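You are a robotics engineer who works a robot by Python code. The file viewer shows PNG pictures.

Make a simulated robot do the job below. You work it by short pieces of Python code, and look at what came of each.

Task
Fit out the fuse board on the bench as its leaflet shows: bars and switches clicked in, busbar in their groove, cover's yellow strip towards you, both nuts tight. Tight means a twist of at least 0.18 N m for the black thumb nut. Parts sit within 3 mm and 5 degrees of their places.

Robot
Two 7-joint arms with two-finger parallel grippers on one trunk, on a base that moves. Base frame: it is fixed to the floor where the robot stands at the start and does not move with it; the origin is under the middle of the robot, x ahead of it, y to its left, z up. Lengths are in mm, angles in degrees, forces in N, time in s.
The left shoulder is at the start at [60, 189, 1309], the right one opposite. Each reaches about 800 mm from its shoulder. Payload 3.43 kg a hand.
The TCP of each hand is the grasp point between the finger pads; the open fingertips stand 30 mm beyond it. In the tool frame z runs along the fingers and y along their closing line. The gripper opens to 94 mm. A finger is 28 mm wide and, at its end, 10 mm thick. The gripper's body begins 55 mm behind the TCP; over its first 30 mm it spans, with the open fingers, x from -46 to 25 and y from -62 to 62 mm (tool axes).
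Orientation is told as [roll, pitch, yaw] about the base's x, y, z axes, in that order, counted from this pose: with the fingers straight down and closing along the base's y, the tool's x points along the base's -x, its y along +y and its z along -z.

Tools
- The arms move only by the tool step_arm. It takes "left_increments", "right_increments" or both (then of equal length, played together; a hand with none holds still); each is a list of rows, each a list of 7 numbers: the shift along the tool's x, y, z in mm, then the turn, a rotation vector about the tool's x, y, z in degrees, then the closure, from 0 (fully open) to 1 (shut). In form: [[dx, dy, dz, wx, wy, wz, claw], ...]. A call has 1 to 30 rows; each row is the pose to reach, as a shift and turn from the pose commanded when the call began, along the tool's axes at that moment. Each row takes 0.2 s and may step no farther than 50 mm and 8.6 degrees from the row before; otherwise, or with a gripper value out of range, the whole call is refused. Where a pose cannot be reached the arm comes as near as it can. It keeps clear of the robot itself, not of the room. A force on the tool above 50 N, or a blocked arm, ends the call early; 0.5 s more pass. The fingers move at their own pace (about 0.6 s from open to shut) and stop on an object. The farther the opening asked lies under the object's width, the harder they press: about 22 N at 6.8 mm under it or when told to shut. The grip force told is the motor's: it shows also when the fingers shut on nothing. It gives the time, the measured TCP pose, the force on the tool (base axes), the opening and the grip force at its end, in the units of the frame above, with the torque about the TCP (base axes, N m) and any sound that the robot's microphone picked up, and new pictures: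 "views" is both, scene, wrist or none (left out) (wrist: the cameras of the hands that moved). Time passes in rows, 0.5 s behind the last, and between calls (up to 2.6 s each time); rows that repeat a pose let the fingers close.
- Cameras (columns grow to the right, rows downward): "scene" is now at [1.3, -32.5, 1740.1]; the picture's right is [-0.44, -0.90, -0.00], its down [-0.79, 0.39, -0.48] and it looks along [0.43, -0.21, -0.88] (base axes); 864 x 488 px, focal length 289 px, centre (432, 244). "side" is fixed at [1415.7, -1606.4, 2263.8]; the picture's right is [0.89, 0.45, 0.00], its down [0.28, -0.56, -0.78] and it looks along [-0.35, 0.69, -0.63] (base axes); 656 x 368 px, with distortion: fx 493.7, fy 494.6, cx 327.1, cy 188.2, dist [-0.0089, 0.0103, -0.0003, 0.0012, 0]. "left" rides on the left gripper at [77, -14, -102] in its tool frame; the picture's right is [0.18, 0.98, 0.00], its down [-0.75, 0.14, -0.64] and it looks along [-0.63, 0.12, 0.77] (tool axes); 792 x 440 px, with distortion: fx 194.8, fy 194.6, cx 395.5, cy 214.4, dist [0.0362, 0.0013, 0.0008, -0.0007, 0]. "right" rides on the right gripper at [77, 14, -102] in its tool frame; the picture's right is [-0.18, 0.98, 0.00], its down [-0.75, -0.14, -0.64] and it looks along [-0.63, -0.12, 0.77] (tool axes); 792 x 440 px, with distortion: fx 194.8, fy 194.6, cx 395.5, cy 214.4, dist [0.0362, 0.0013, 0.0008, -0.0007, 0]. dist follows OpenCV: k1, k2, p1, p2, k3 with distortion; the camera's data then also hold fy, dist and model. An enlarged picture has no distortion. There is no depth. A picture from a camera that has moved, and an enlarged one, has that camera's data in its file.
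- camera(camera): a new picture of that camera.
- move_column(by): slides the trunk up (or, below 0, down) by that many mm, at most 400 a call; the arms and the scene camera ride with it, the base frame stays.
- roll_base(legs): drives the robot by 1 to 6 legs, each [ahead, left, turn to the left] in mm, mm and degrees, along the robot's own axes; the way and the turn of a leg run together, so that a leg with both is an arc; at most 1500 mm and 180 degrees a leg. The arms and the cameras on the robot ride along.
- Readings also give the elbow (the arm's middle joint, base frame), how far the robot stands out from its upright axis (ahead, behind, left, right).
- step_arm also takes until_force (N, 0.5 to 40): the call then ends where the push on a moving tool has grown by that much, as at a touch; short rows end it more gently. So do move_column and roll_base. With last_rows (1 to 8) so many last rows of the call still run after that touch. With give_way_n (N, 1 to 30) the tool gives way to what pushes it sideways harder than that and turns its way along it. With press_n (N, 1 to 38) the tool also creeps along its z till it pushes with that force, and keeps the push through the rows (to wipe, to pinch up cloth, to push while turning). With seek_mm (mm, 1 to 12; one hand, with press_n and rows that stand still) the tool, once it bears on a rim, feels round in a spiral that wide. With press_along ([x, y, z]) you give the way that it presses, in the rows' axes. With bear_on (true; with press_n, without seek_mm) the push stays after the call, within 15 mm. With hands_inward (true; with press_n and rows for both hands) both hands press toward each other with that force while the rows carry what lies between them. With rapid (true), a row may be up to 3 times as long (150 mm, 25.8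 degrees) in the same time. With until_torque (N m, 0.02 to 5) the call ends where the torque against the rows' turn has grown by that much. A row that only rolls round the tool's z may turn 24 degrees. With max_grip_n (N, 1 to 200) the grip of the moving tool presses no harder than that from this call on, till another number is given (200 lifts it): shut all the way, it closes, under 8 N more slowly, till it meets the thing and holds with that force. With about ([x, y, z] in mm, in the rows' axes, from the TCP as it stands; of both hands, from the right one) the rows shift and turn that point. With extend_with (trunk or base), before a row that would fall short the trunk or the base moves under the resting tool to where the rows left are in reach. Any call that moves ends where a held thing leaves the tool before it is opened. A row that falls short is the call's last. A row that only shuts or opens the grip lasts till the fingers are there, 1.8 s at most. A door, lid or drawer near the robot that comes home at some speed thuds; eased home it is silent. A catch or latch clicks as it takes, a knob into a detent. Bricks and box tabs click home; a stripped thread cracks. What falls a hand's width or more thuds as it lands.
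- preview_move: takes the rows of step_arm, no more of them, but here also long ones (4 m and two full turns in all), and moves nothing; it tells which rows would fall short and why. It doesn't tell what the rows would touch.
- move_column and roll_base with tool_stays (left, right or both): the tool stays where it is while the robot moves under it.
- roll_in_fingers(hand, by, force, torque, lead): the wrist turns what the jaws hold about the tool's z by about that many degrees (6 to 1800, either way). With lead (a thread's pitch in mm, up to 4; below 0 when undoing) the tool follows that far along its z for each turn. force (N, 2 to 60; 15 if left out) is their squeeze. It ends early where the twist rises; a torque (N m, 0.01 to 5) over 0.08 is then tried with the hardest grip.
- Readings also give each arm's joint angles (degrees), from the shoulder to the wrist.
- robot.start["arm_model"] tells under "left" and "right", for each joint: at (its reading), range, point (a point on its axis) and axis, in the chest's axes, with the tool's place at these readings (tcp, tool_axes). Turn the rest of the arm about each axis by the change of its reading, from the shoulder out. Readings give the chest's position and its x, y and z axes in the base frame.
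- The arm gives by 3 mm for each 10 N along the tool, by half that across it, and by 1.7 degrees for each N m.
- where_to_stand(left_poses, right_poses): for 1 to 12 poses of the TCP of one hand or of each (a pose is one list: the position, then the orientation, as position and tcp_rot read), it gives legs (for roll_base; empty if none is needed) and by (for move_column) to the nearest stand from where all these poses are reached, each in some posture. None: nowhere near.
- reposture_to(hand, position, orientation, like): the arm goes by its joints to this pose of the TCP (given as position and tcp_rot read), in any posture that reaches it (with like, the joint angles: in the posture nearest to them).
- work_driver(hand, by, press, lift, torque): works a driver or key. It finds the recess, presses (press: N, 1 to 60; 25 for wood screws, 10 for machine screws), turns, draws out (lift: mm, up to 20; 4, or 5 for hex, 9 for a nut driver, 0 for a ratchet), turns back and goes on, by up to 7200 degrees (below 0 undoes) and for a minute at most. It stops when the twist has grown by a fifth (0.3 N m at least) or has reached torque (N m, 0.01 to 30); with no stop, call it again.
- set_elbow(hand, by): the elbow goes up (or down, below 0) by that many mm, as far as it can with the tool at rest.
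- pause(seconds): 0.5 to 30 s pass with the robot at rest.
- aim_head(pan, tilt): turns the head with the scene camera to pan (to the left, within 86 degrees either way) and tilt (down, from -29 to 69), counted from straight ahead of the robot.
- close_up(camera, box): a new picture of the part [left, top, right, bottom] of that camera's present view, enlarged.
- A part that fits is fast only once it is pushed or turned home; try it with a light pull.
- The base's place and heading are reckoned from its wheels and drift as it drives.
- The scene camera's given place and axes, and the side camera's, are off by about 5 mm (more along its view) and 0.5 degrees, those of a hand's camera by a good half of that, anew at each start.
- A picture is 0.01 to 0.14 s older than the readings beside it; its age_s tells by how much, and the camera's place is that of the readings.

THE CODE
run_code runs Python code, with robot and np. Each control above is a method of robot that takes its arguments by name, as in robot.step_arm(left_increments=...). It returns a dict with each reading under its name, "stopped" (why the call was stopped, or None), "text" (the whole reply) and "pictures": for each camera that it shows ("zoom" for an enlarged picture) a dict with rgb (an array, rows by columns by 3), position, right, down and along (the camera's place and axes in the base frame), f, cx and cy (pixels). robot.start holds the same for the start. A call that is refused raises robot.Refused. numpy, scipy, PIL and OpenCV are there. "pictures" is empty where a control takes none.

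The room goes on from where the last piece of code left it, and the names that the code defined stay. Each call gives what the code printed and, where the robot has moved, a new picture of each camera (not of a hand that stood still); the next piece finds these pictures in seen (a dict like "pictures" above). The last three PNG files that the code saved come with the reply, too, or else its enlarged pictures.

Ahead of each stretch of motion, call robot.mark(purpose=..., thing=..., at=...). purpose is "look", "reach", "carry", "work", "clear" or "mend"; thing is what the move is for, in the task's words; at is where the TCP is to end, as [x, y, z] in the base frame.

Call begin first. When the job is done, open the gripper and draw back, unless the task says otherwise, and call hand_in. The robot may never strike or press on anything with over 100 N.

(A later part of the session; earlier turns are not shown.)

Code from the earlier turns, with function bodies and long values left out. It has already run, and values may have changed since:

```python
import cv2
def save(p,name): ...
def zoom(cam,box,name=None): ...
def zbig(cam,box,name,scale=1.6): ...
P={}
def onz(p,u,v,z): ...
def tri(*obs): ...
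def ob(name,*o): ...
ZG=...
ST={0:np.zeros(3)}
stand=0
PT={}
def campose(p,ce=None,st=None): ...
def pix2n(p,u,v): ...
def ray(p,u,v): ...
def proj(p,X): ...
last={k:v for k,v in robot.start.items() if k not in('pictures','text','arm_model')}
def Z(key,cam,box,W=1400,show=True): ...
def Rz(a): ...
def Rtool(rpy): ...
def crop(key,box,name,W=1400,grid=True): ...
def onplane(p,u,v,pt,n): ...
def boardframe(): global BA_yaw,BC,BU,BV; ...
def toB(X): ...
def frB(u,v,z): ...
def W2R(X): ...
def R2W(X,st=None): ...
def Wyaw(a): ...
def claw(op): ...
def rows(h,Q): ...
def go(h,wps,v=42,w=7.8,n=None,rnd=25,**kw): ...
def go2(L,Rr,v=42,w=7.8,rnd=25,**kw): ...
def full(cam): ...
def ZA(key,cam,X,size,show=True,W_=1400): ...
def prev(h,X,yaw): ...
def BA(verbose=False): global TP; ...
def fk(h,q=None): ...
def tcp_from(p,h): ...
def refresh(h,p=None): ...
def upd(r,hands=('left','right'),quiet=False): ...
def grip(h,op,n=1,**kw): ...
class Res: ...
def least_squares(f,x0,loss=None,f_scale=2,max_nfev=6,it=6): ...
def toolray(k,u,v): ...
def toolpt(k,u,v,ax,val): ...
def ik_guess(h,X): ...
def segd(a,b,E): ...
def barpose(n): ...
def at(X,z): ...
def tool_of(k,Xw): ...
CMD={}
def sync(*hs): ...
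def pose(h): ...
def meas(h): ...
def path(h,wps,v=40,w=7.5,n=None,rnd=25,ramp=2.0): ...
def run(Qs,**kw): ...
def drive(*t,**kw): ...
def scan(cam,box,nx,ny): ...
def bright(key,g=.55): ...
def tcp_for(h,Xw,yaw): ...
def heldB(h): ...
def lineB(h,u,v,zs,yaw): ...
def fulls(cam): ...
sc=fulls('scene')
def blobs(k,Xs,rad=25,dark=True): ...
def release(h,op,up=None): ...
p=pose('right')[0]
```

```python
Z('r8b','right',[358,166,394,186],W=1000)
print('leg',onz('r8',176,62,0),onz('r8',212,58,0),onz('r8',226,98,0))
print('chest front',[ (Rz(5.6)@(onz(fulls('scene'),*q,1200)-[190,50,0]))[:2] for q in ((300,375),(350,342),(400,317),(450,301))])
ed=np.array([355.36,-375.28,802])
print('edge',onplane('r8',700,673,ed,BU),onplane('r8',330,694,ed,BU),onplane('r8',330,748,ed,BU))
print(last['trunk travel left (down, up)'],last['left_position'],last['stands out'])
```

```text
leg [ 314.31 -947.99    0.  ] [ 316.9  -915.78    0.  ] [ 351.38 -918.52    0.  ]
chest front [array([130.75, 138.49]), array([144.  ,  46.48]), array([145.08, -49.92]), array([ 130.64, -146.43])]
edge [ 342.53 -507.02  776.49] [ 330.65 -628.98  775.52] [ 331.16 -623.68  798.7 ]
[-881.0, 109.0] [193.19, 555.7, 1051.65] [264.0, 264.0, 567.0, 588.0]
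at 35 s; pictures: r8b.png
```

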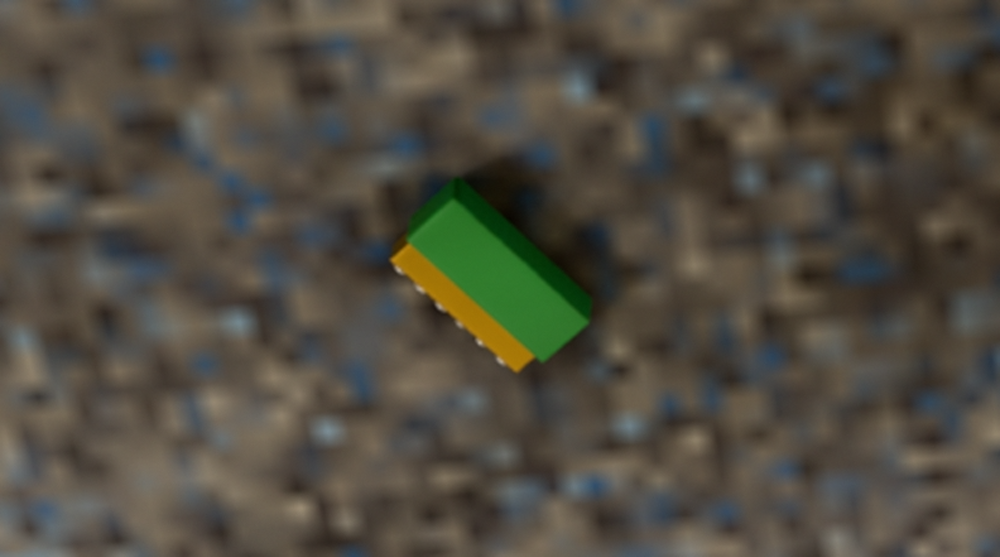

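```python
c=[onz('r8b',*q,14) for q in ((455,199),(588,322),(542,361),(408,238))];print(c)
d=c[1]-c[0]+c[2]-c[3];print(np.degrees(np.arctan2(d[1],d[0])),np.mean(c,0))
robot.mark(purpose='mend',thing='green bar that fell',at=[600,-680,33])
r=drive((125,-275,-5.6))
if not r['stopped']:
    r=upd(robot.move_column(by=-400),(),quiet=True)
    if not r['stopped']: r=upd(robot.move_column(by=-400))
sync('left','right');print(last['stands out'],last['right_elbow'],last['left_elbow'],last['right_joint angles'])
Z('a','side',[130,120,330,300],W=900);
```

```text
[array([ 572.74, -682.28,   14.  ]), array([ 617.49, -654.62,   14.  ]), array([ 627.4 , -670.61,   14.  ]), array([ 582.07, -698.39,   14.  ])]
31.60716737444149 [ 599.93 -676.48   14.  ]
left [118.77, 239.88, 1051.73] [0.28, -0.19, -49.52] F [-0.4, -0.8, 0.8] T [0.03, 0.02, 0.0] open 79.6 grip 0.1 raw [1.03 0.02 0.37]
right [75.05, -791.45, 929.23] [0.18, 0.02, -0.05] F [-0.6, -0.3, 0.2] T [0.0, -0.03, -0.03] open 88.8 grip 0.0 raw [ 1.25 -0.05  1.37]
t 37.6 stopped None
left [120.88, 240.77, 252.41] [0.12, -0.29, -49.61] F [0.9, -0.2, -0.9] T [0.01, 0.03, -0.01] open 79.6 grip 0.1 raw [-0.58 -1.97 -1.21]
right [75.96, -789.83, 130.74] [0.1, -0.05, -0.08] F [0.2, -0.2, 0.6] T [0.03, -0.03, 0.02] open 88.8 grip 0.0 raw [ 0.64 -0.47  0.76]
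t 49.0 stopped None
[264.0, 263.0, 567.0, 588.0] [85.8, -752.2, 606.3] [147.2, 135.2, 707.8] [97.9, 64.2, 2.7, 112.0, -5.3, 1.1, -98.4]
at 49 s; pictures: scene, right, left, side, a.png
```

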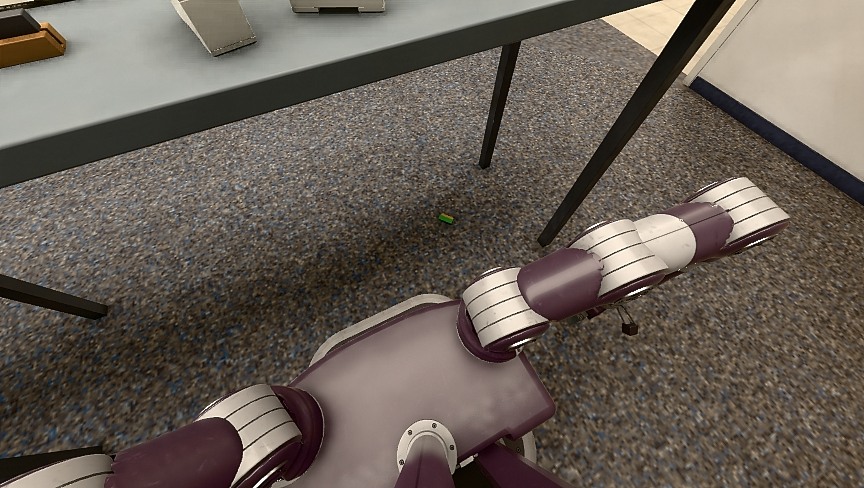

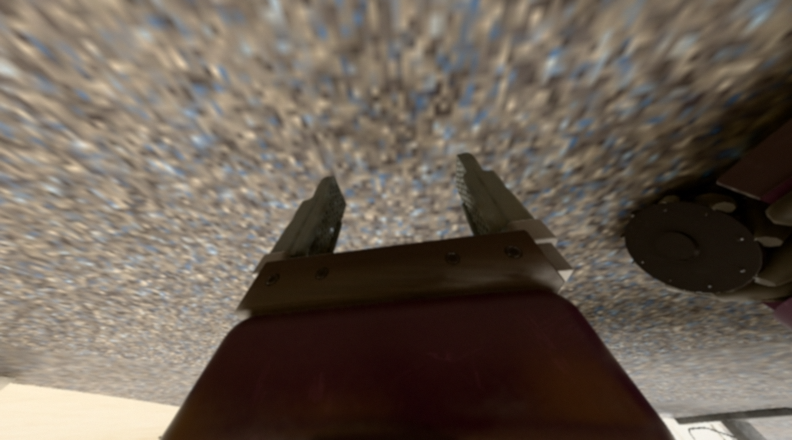

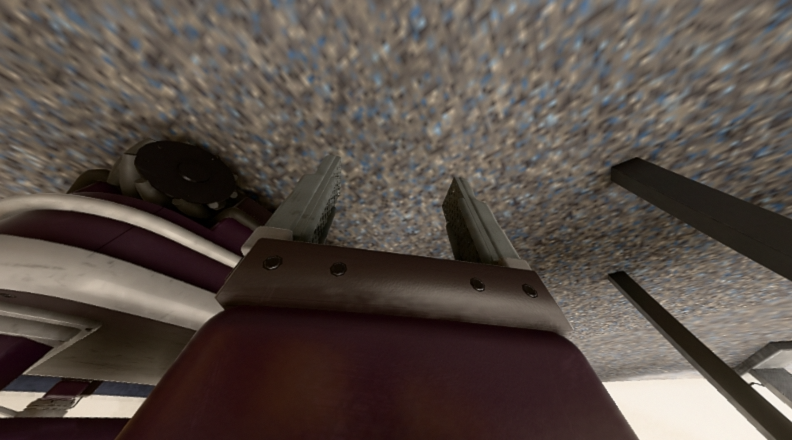

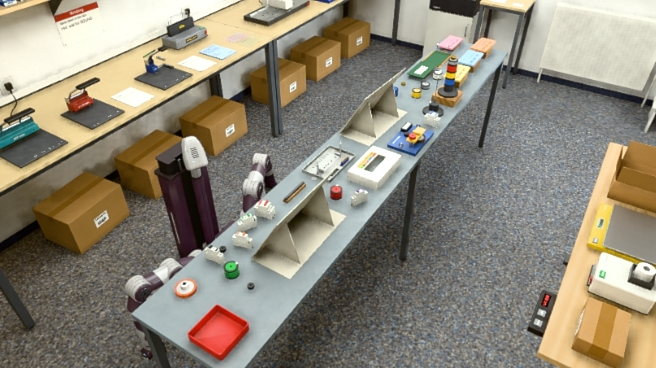

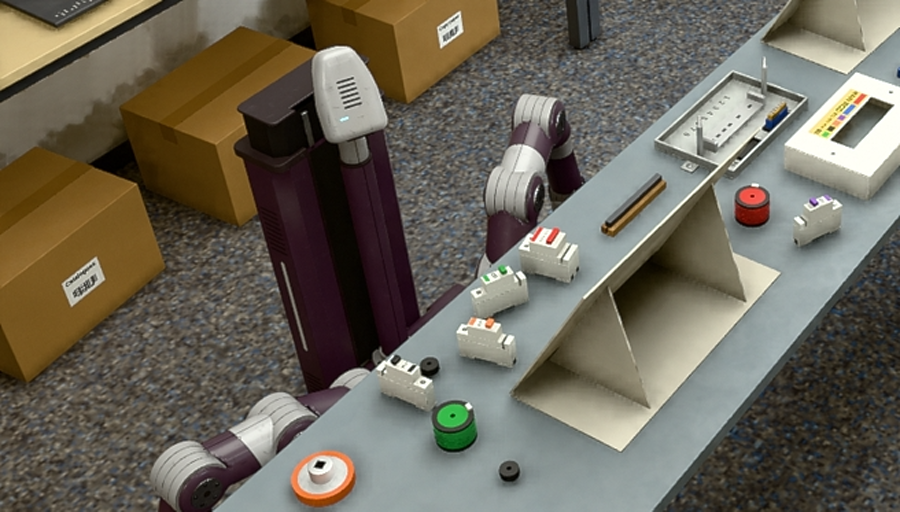

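```python
sc=fulls('scene');b0=onz(sc,446,219,12);print(b0,'leg',onz(sc,543,243,0))
go('right',[(W2R([200,-785,125]),Wyaw(8),None),(W2R([340,-735,120]),Wyaw(18),70),(W2R([480,-700,105]),Wyaw(28),58),(W2R(at(b0,85)),Wyaw(31.6),56)],v=38,rnd=25)
Z('r9','right',[330,120,470,200],W=1200);ZA('s9','scene',b0,200,W_=800)
print(last['right_elbow'])
```

```text
[ 599.46 -676.29   12.  ] leg [ 328.29 -927.      0.  ]
right [596.78, -674.43, 83.9] [0.2, -0.11, 31.37] F [0.0, -0.4, 0.4] T [0.01, 0.01, 0.0] open 57.0 grip 0.2 raw [ 0.32 -0.27 -1.4 ]
t 53.2 stopped None
   miss right [-0.66 -0.81 -1.1 ]
[444.7, -599.2, 504.3]
at 53 s; pictures: scene, right, side, r9.png, s9.png
```

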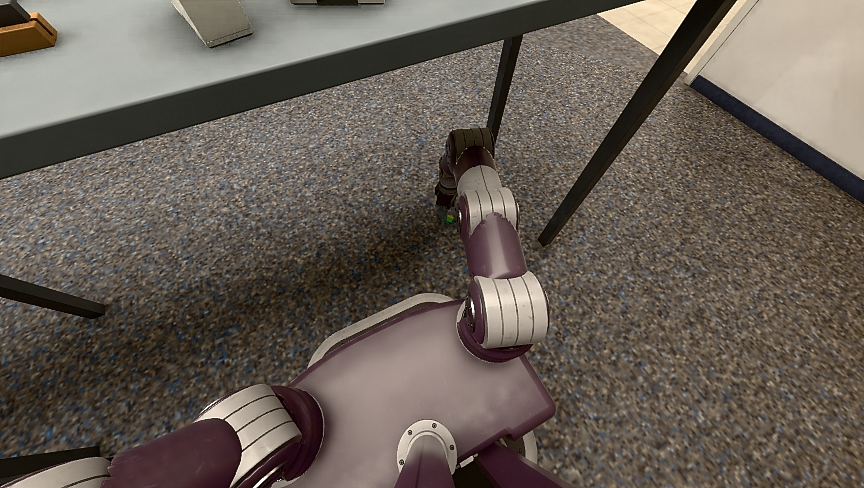

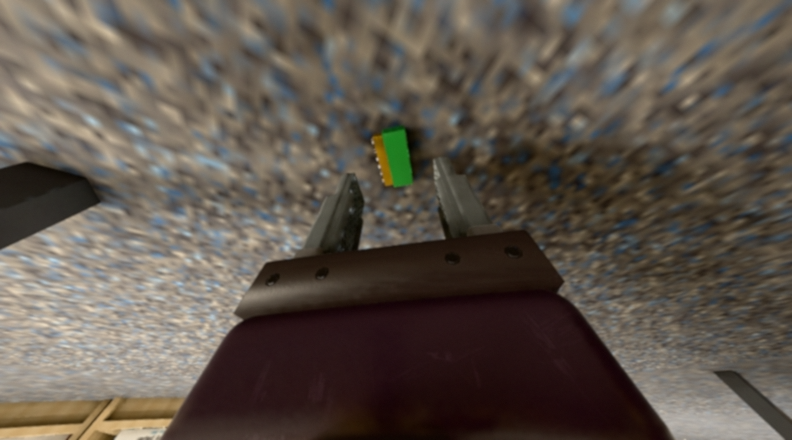

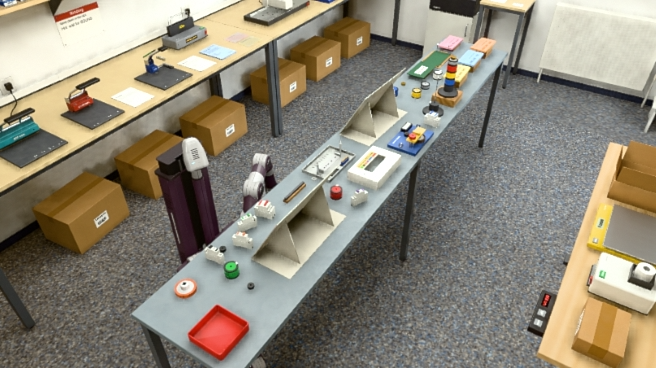

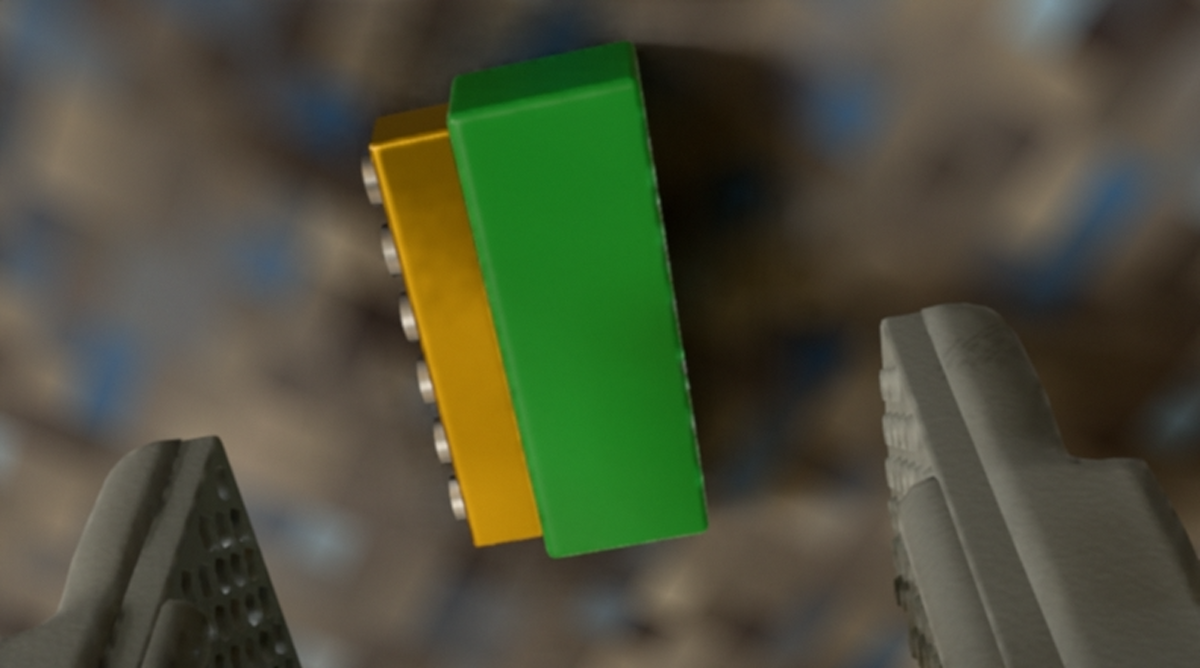

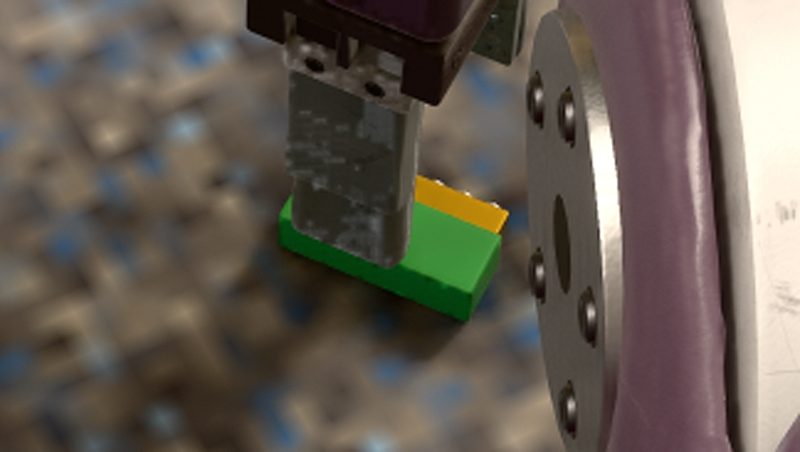

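```python
c=[onz('r9',*q,13.7) for q in ((447,120),(637,83),(707,530),(549,559))];print(c,np.linalg.norm(c[2]-c[1]),np.linalg.norm(c[1]-c[0]))
print(tri(('r9',637,83),('s9',473,291)),tri(('r9',370,148),('s9',509,210)))
d=c[2]-c[1]+c[3]-c[0];yw=np.degrees(np.arctan2(d[1],d[0]));cen=np.mean(c,0)+Rz(yw-90)@[4.5,0,0];print(yw,cen)
sync('right')
r=go('right',[(W2R(at(cen,55)),Wyaw(yw),None),(W2R(at(cen,32)),None,None)],v=12,rnd=4,until_force=6)
grip('right',0)
Z('r10','right',[330,130,470,235],W=1200);
```

```text
[array([ 581.89, -696.72,   13.7 ]), array([ 571.49, -679.8 ,   13.7 ]), array([ 616.88, -651.49,   13.7 ]), array([ 627.66, -668.11,   13.7 ])] 53.50628569873659 19.862177887261716
(array([ 570.5 , -680.34,   16.38]), [0.3, 0.3]) (array([ 587.58, -703.36,   12.98]), [0.1, 0.1])
31.982264313344988 [ 601.86 -677.85   13.7 ]
right [600.55, -676.1, 32.46] [0.13, 0.01, 31.79] F [1.5, 0.2, -0.3] T [0.0, 0.01, 0.01] open 57.0 grip 0.1 raw [ 0.55  0.8  -0.96]
t 56.0 stopped None
   miss right [ 0.71 -0.91  0.46]
  > left_mean force: [0.21, 0.03, -0.02]
  > right_mean force: [0.0, -0.02, -0.11]
right [600.58, -675.98, 31.59] [0.03, 0.45, 31.78] F [0.6, 0.6, 0.4] T [0.0, 0.03, 0.0] open 28.2 grip 21.8 raw [ 0.52  0.78 -0.39]
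t 56.5 stopped None
at 57 s; pictures: scene, right, side, r10.png
```

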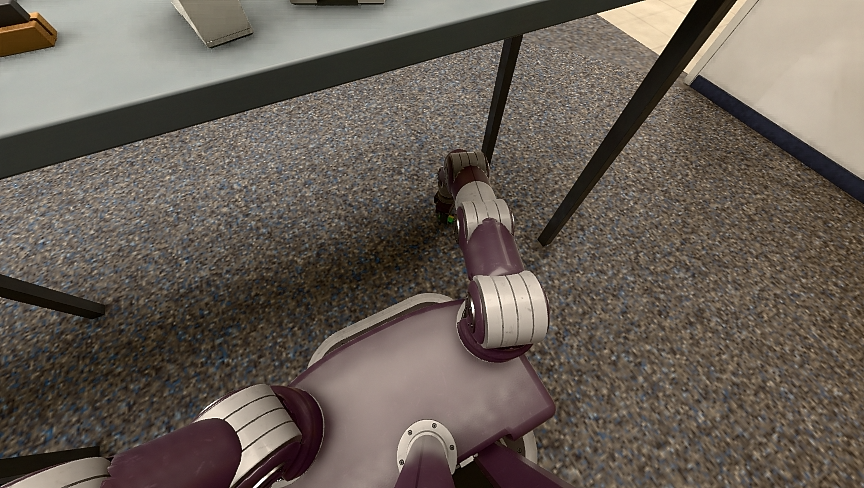

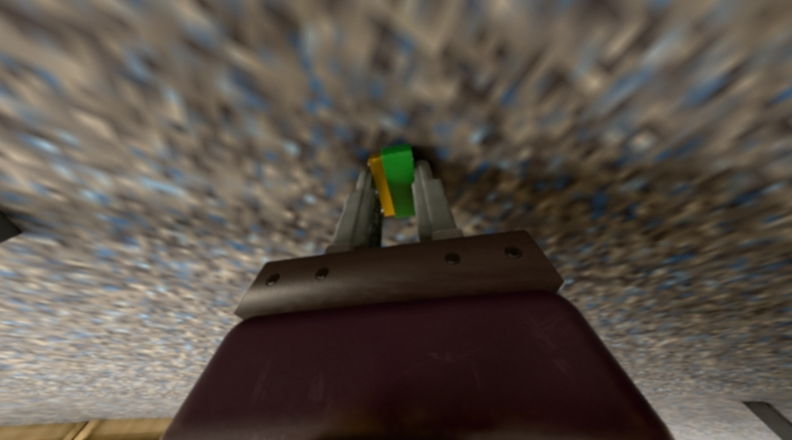

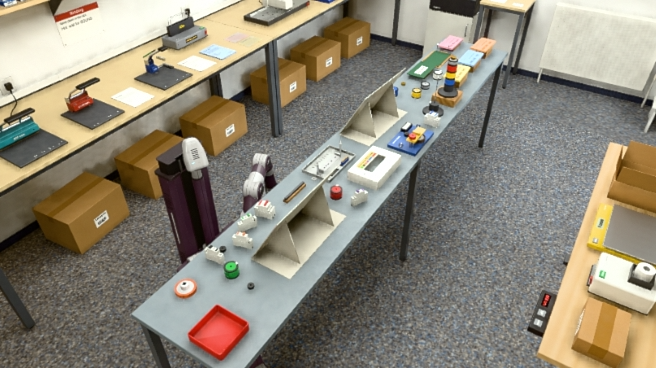

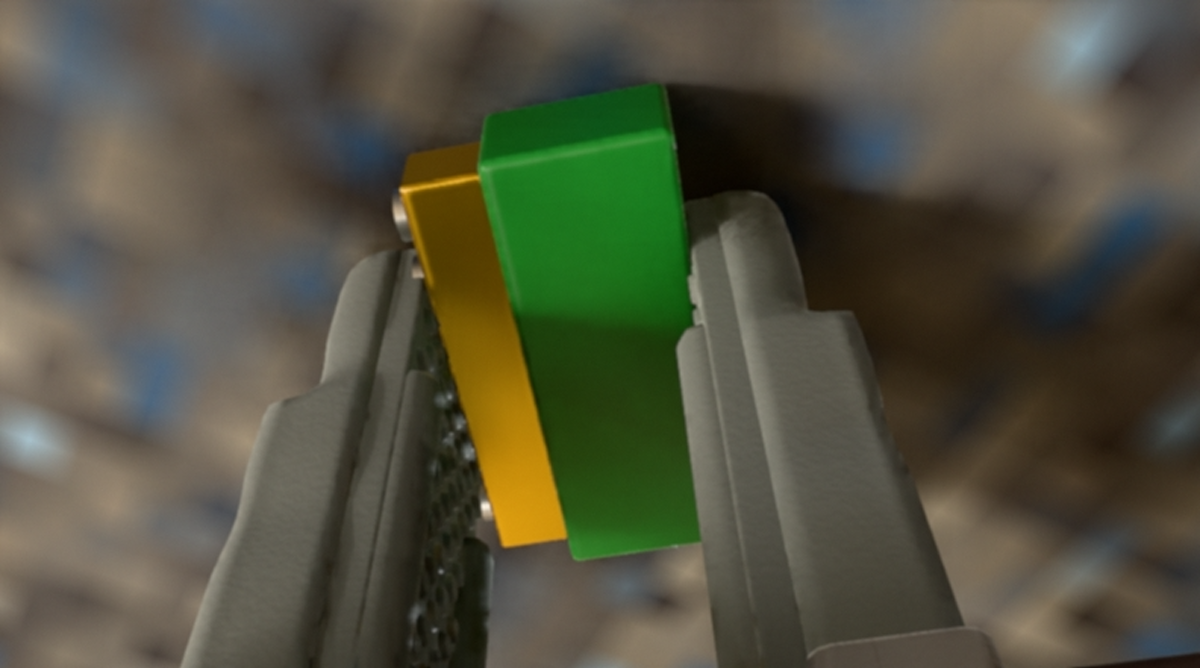

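```python
robot.mark(purpose='mend',thing='green bar that fell',at=[130,-790,990])
p=pose('right')[0]
r=go('right',[(p+[-5,0,60],None,None),(W2R([480,-700,140]),None,None),(W2R([340,-735,170]),None,None),(W2R([130,-790,190]),Wyaw(10),None)],v=34,rnd=20)
print(last['right_elbow'],last['left_elbow'],last['stands out'])
if not r['stopped'] and last['stands out'][0]<275:
    r=upd(robot.move_column(by=400),(),quiet=True)
    if not r['stopped']: r=upd(robot.move_column(by=400))
    sync('left','right')
Z('r11','right',[330,130,470,235],W=1200);
```

```text
right [128.96, -788.16, 192.22] [-0.12, -0.06, 9.89] F [-0.1, -0.1, -0.2] T [-0.01, 0.01, 0.0] open 28.2 grip 22.5 raw [ 1.04  0.96 -0.02]
t 60.8 stopped None
   miss right [ 1.23 -1.84  2.22]
[137.8, -729.9, 667.9] [146.0, 133.6, 706.7] [264.0, 263.0, 567.0, 572.0]
left [118.7, 239.37, 1050.86] [0.06, -0.26, -49.68] F [0.5, 0.3, 0.6] T [-0.02, 0.01, 0.01] open 79.6 grip 0.0 raw [1.3  0.33 0.64]
right [128.37, -787.61, 990.65] [-0.09, -0.02, 9.97] F [0.0, 0.1, -1.0] T [0.0, 0.0, 0.01] open 28.2 grip 22.0 raw [ 0.53 -0.19  0.05]
t 71.5 stopped None
at 72 s; pictures: scene, right, left, side, r11.png
```

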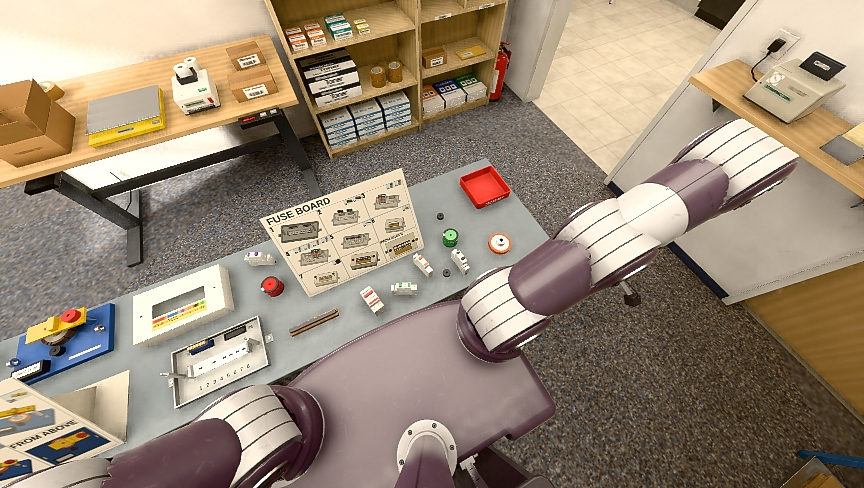

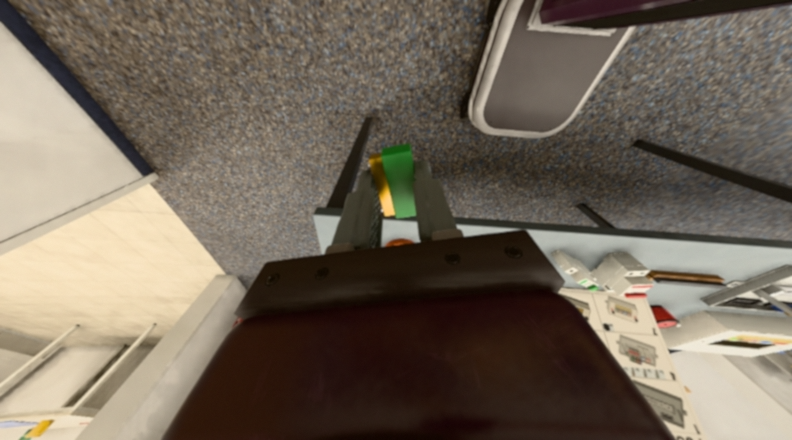

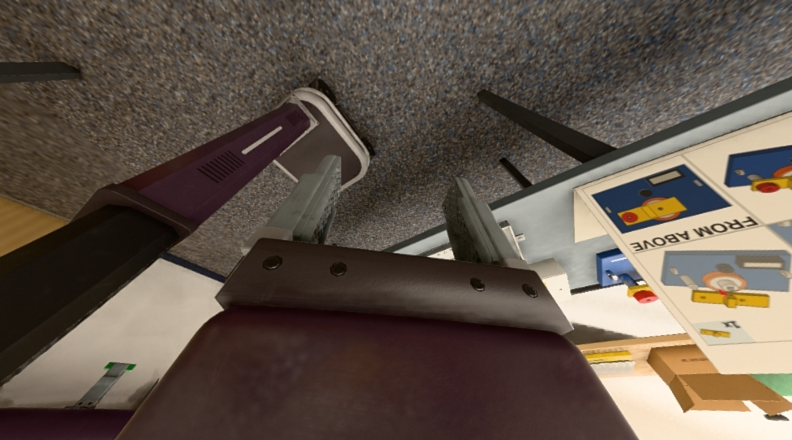

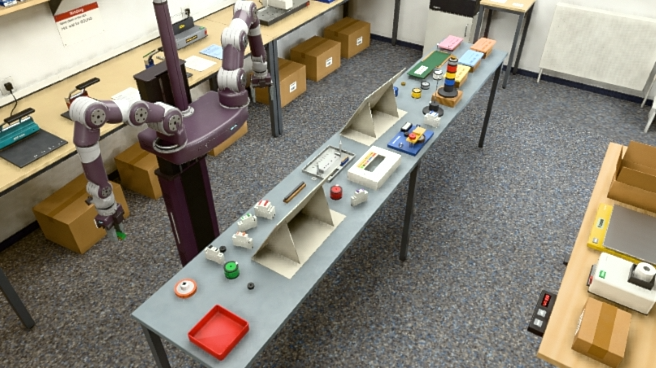

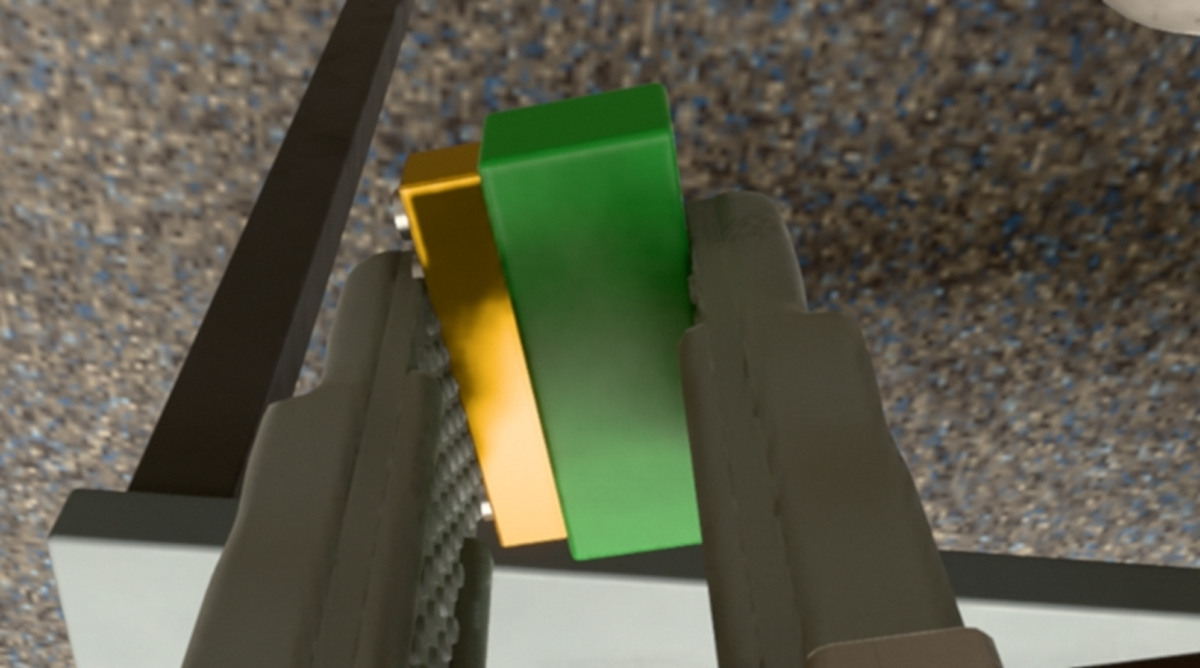

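```python
robot.mark(purpose='mend',thing='green bar that fell',at=[624,76,985])
r=drive((186,42,-5.6))
Sr=fk('right')[1];Sl=fk('left')[1];print(Sr,Sl)
def pol(S,az,r,z): return np.array([S[0]+r*np.cos(np.radians(az)),S[1]+r*np.sin(np.radians(az)),z])
AL=30
wr=[(pol(Sr,-60,320,990),[0,0,40],None),(pol(Sr,-25,330,990),[-12,0,68],None),(pol(Sr,8,365,990),[-35,0,98],None),(pol(Sr,24,420,988),[-62,0,114],None),(pol(Sr,AL,465,985),[-90,0,AL+90],None)]
Qr=path('right',wr,42,7.8,rnd=25);print(len(Qr))
cs=[tool_of('r10',onz('r10',*q,13.7)) for q in ((479,165),(673,128),(571,561))];print(cs)
BARR=np.array([(cs[0][0]+cs[2][0])/2,cs[1][1],cs[0][2]+6.8]);print('bar foot centre in right tool',BARR)
barw=Qr[-1,:3]+Rtool(Qr[-1,3:6])@BARR
lg=barw-Rtool([0,0,AL])@np.array([-3,0,39.5]);print(barw,lg)
wl=[(pol(Sl,55,300,1100),-25,None),(pol(Sl,15,330,1130),5,None),(lg+[-20,60,110],AL,76),(lg+[0,0,70],AL,76)]
Ql=path('left',wl,42,7.8,n=len(Qr),rnd=25)
print(robot.preview_move(left_increments=rows('left',Ql[-30:]),right_increments=rows('right',Qr[-30:]))['text'])
QL2=np.vstack([Ql[::2],Ql[-1],np.r_[lg+[0,0,30],0,0,AL,.2],np.r_[lg,0,0,AL,.43]]);QR2=np.vstack([Qr[::2],Qr[-1],Qr[-1],Qr[-1]])
print(robot.preview_move(left_increments=rows('left',QL2),right_increments=rows('right',QR2))['text'])
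print(np.c_[Ql[:,:3],Qr[:,:6]][::2])
ZA('s12','scene',frB(0,0,820),340,W_=900)
```

```text
left [187.46, 549.54, 1049.78] [0.11, -0.33, -49.57] F [-0.1, 0.1, 0.5] T [-0.01, -0.02, 0.02] open 79.6 grip 0.0 raw [-1.06 -0.54  2.12]
right [193.78, -477.73, 991.78] [-0.14, 0.04, 10.02] F [-0.5, 1.2, 0.8] T [0.01, 0.03, 0.03] open 28.2 grip 22.0 raw [0.22 0.03 1.32]
t 74.2 stopped None
[ 222.78 -146.34 1301.43] [ 261.5   229.33 1300.75]
24
[array([27.36, -5.24, 18.11]), array([27.59, 14.79, 18.12]), array([-26.83,  -5.65,  17.68])]
bar foot centre in right tool [ 0.27 14.79 24.91]
[647.19  98.38 970.21] [ 644.59   96.88 1009.71]
every row is in reach
every row is in reach
[[ 195.09  547.23 1051.34  203.76 -474.87  991.69   -0.13    0.04   11.6 ]
 [ 248.52  531.07 1062.24  273.59 -454.82  991.03   -0.08    0.02   22.68]
 [ 309.57  512.59 1074.7   353.2  -431.28  990.29   -0.11    0.01   35.35]
 [ 370.62  494.11 1087.15  421.27 -385.28  990.     -3.33    0.     47.75]
 [ 430.01  471.15 1099.28  480.3  -326.89  990.     -8.42    0.     59.64]
 [ 476.99  427.59 1108.88  529.2  -260.67  990.    -15.08    0.     71.9 ]
 [ 520.46  380.09 1117.77  555.51 -183.17  990.    -24.41    0.     84.18]
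 [ 563.2   331.89 1126.25  580.06 -106.51  989.93  -34.09    0.     96.17]
 [ 591.48  273.98 1127.26  593.88  -43.45  989.13  -46.72    0.    104.94]
 [ 609.23  211.58 1123.23  604.8    14.13  988.11  -60.13    0.    112.55]
 [ 627.04  150.44 1111.92  615.24   52.95  986.62  -74.92    0.    116.77]
 [ 642.41  103.4  1084.04  624.2    82.01  985.2   -88.12    0.    119.6 ]]
at 74 s; pictures: scene, right, left, side, s12.png
```

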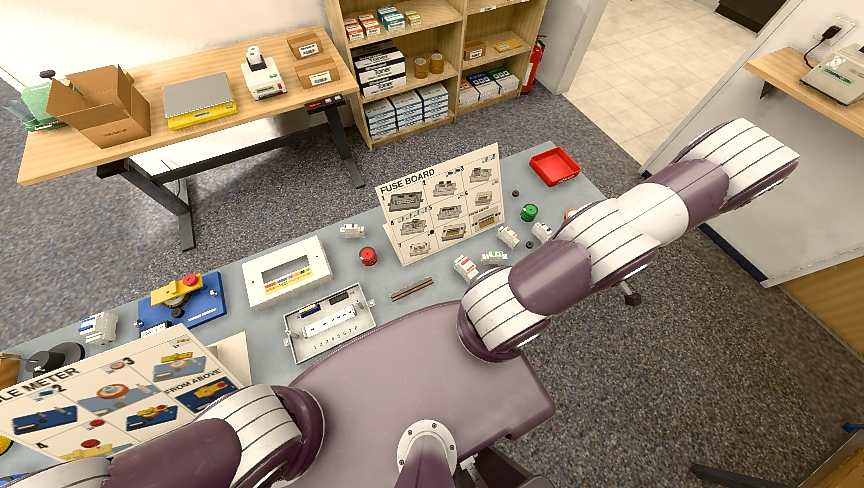

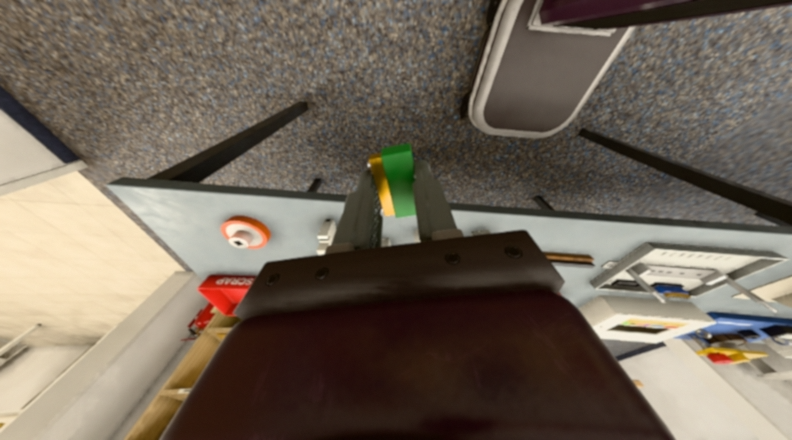

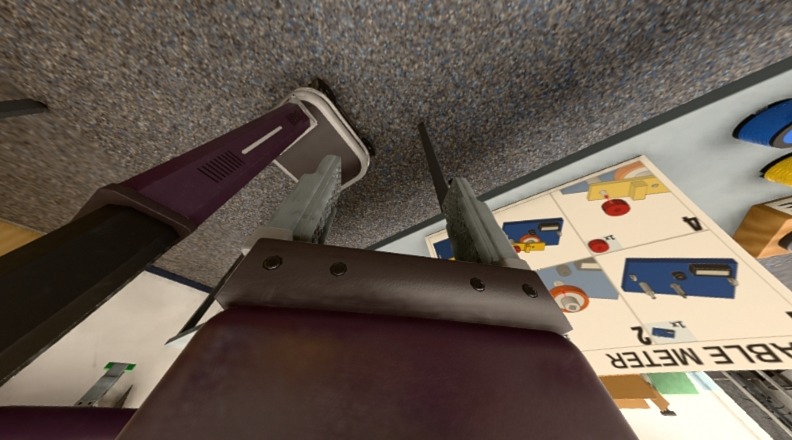

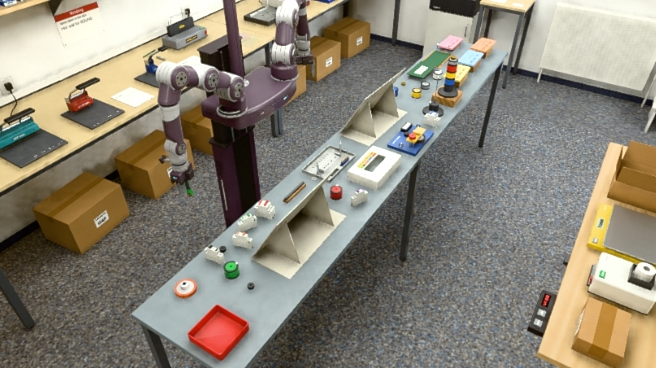

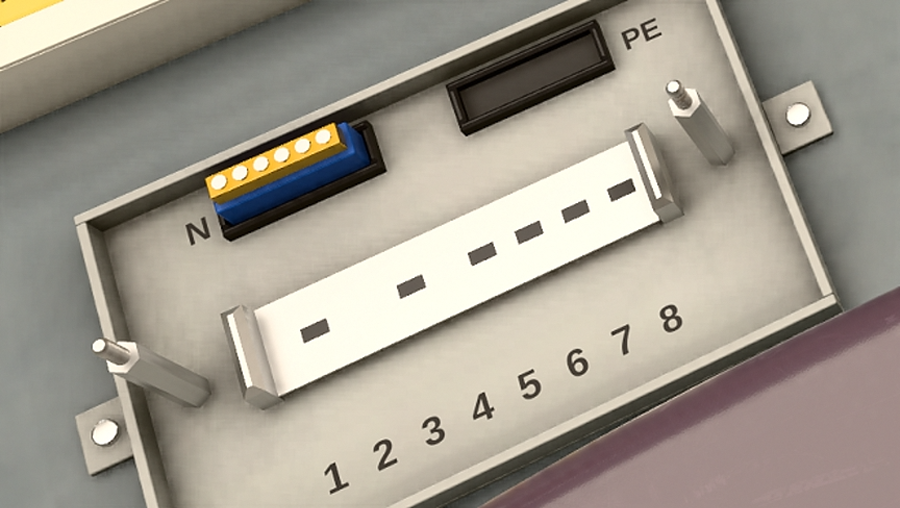

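```python
def loc(obs,sth=0.3):
    """obs: (point name or xyz, picture,u,v): refit this stand's drift"""
    s0=ST[stand].copy();Xs=[PT[n] if isinstance(n,str) else np.asarray(n) for n,*_ in obs]
    def f(s):
        ST[stand]=s
        return np.r_[np.concatenate([(onz(k,u,v,X[2])-X)[:2] for X,(n,k,u,v) in zip(Xs,obs)])/.3,(s[2]-s0[2])/sth]
    r=least_squares(f,s0);ST[stand]=r.x
    c=np.mean(Xs,0);print('drift',r.x,'shift at points',(Rz(r.x[2])@c-Rz(s0[2])@c)[:2]+r.x[:2]-s0[:2],'max res',np.abs(r.fun[:-1]).max()*.3)
loc([('m1','s12',315,330.5),('m2','s12',411,286.5),('m3','s12',482,254),('m4','s12',528.5,232.5),('m5','s12',575,211),('m6','s12',621,190),('postL','s12',99,346),('postR','s12',673,87)])
print('blue bar',toB(onz('s12',219,182,837.6)),toB(onz('s12',323,137,837.6)))
run({'left':Ql,'right':Qr})
print(last['right_joint angles'],last['left_joint angles'])
Z('l13','left',[310,100,490,230],W=1100);ZA('d13','side',[640,90,1030],420,W_=1000)
```

```text
drift [ 3.41 -5.    0.21] shift at points [ 2.6  -0.22] max res 0.12849200518928683
blue bar [ 60.91  66.74 837.6 ] [ 60.56  26.86 837.6 ]
left [642.11, 96.63, 1078.97] [0.04, -0.27, 29.66] F [-0.2, -0.4, -0.6] T [0.02, -0.04, 0.04] open 76.5 grip 0.1 raw [ 0.99 -1.33  0.43]
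right [627.93, 85.03, 984.54] [-89.86, 0.08, 120.01] F [0.2, 0.1, -0.3] T [-0.02, 0.02, -0.02] open 28.2 grip 21.9 raw [-0.93  0.27 -0.64]
t 80.0 stopped None
   miss left [-2.48 -0.25 -0.74]
   miss right [ 2.45 -1.13 -0.46]
[-36.5, 82.3, 20.1, 94.2, 0.7, -106.7, -90.0] [-13.2, 33.2, 19.2, 97.6, -0.4, 29.9, 49.1]
at 80 s; pictures: scene, right, left, side, l13.png, d13.png
```

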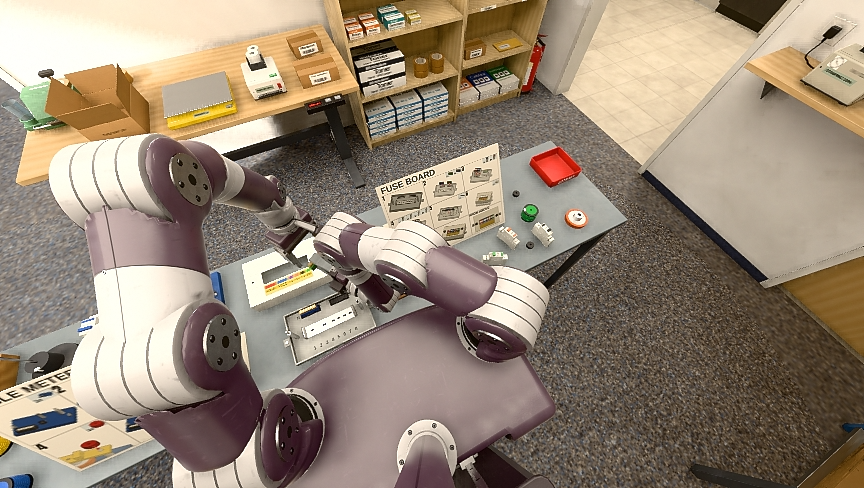

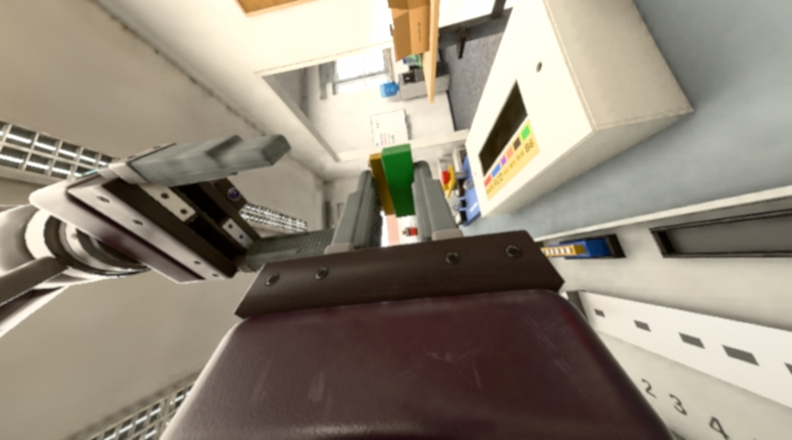

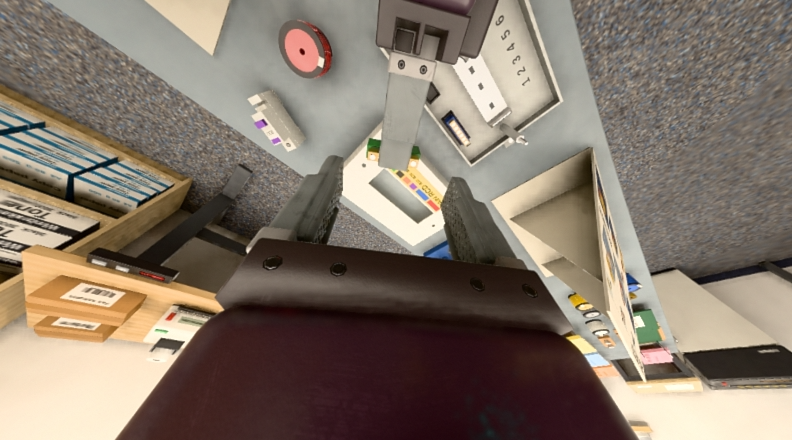

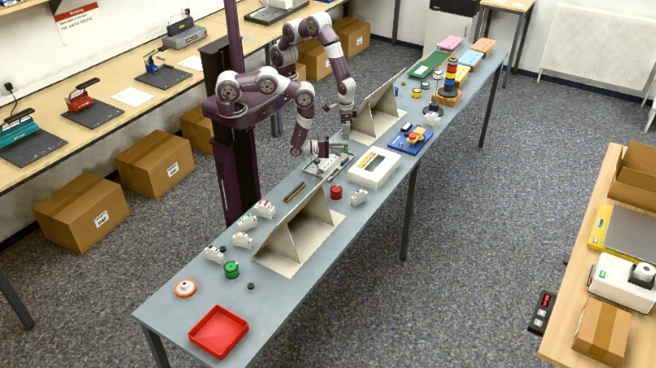

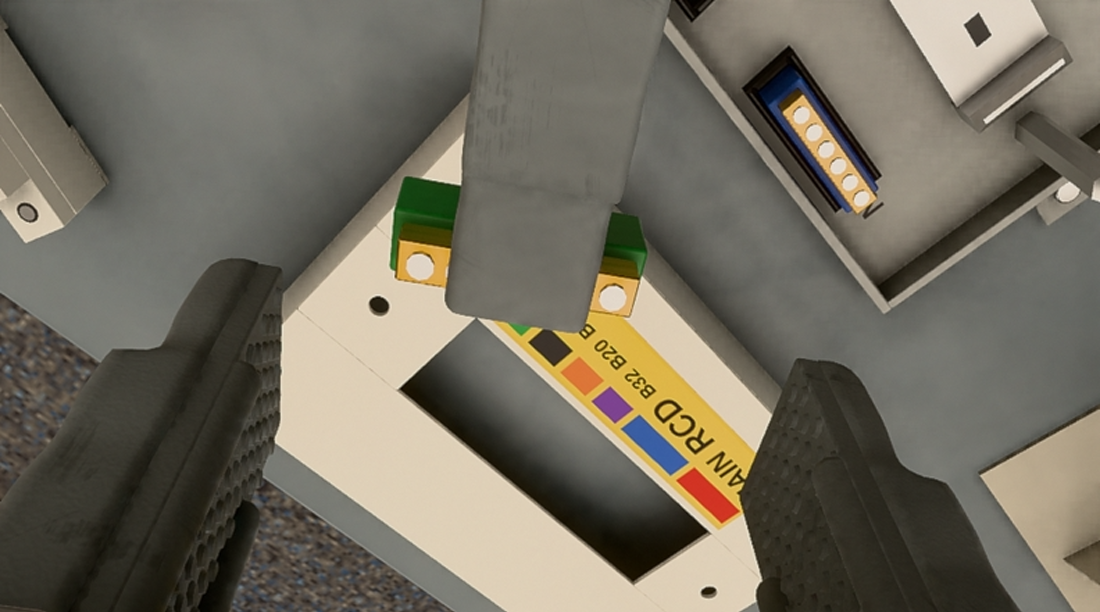

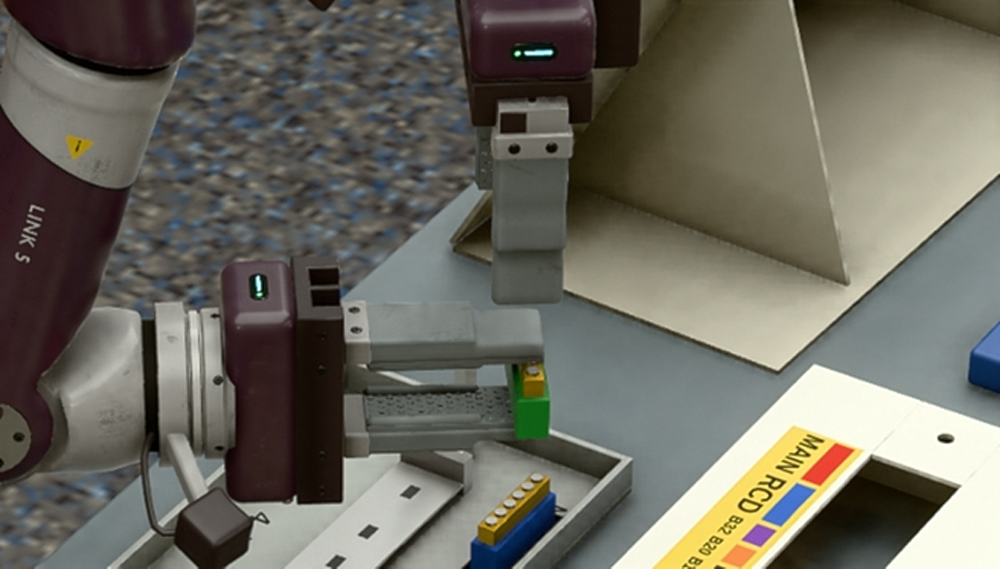

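```python
t,R=meas('right');bw=t+R@BARR;print(bw)
a,b=W2R(onz('l13',420,267,bw[2]+30)),W2R(onz('l13',611.5,299,bw[2]+30));print(a,b,np.linalg.norm(a-b),(a+b)/2,np.degrees(np.arctan2(*(b-a)[1::-1]))-90)
CMD['left'][:3]=(CMD['left'][:3]*0.3+meas('left')[0]*.7)
c=at((a+b)/2,bw[2]);lg=c-Rtool([0,0,AL])@np.array([-3,0,39.3])
robot.mark(purpose='mend',thing='green bar that fell',at=[float(x) for x in lg])
go('left',[(lg+[0,0,35],AL,None),(lg,None,None)],v=16,rnd=5)
Z('l14','left',[330,130,470,210],W=1000);Z('r14','right',[330,110,470,235],W=1000)
```

```text
[649.61  97.22 969.69]
[657.55  80.15 999.69] [637.57 114.49 999.69] 39.731653037844254 [647.56  97.32 999.69] 30.1928150995612
left [644.53, 95.0, 1009.2] [0.07, -0.21, 29.73] F [0.3, -0.5, 0.3] T [-0.01, 0.01, -0.01] open 76.5 grip 0.1 raw [-0.73 -0.9   0.7 ]
t 81.9 stopped None
   miss left [-0.43 -0.82  0.21]
at 82 s; pictures: scene, left, side, l14.png, r14.png
```

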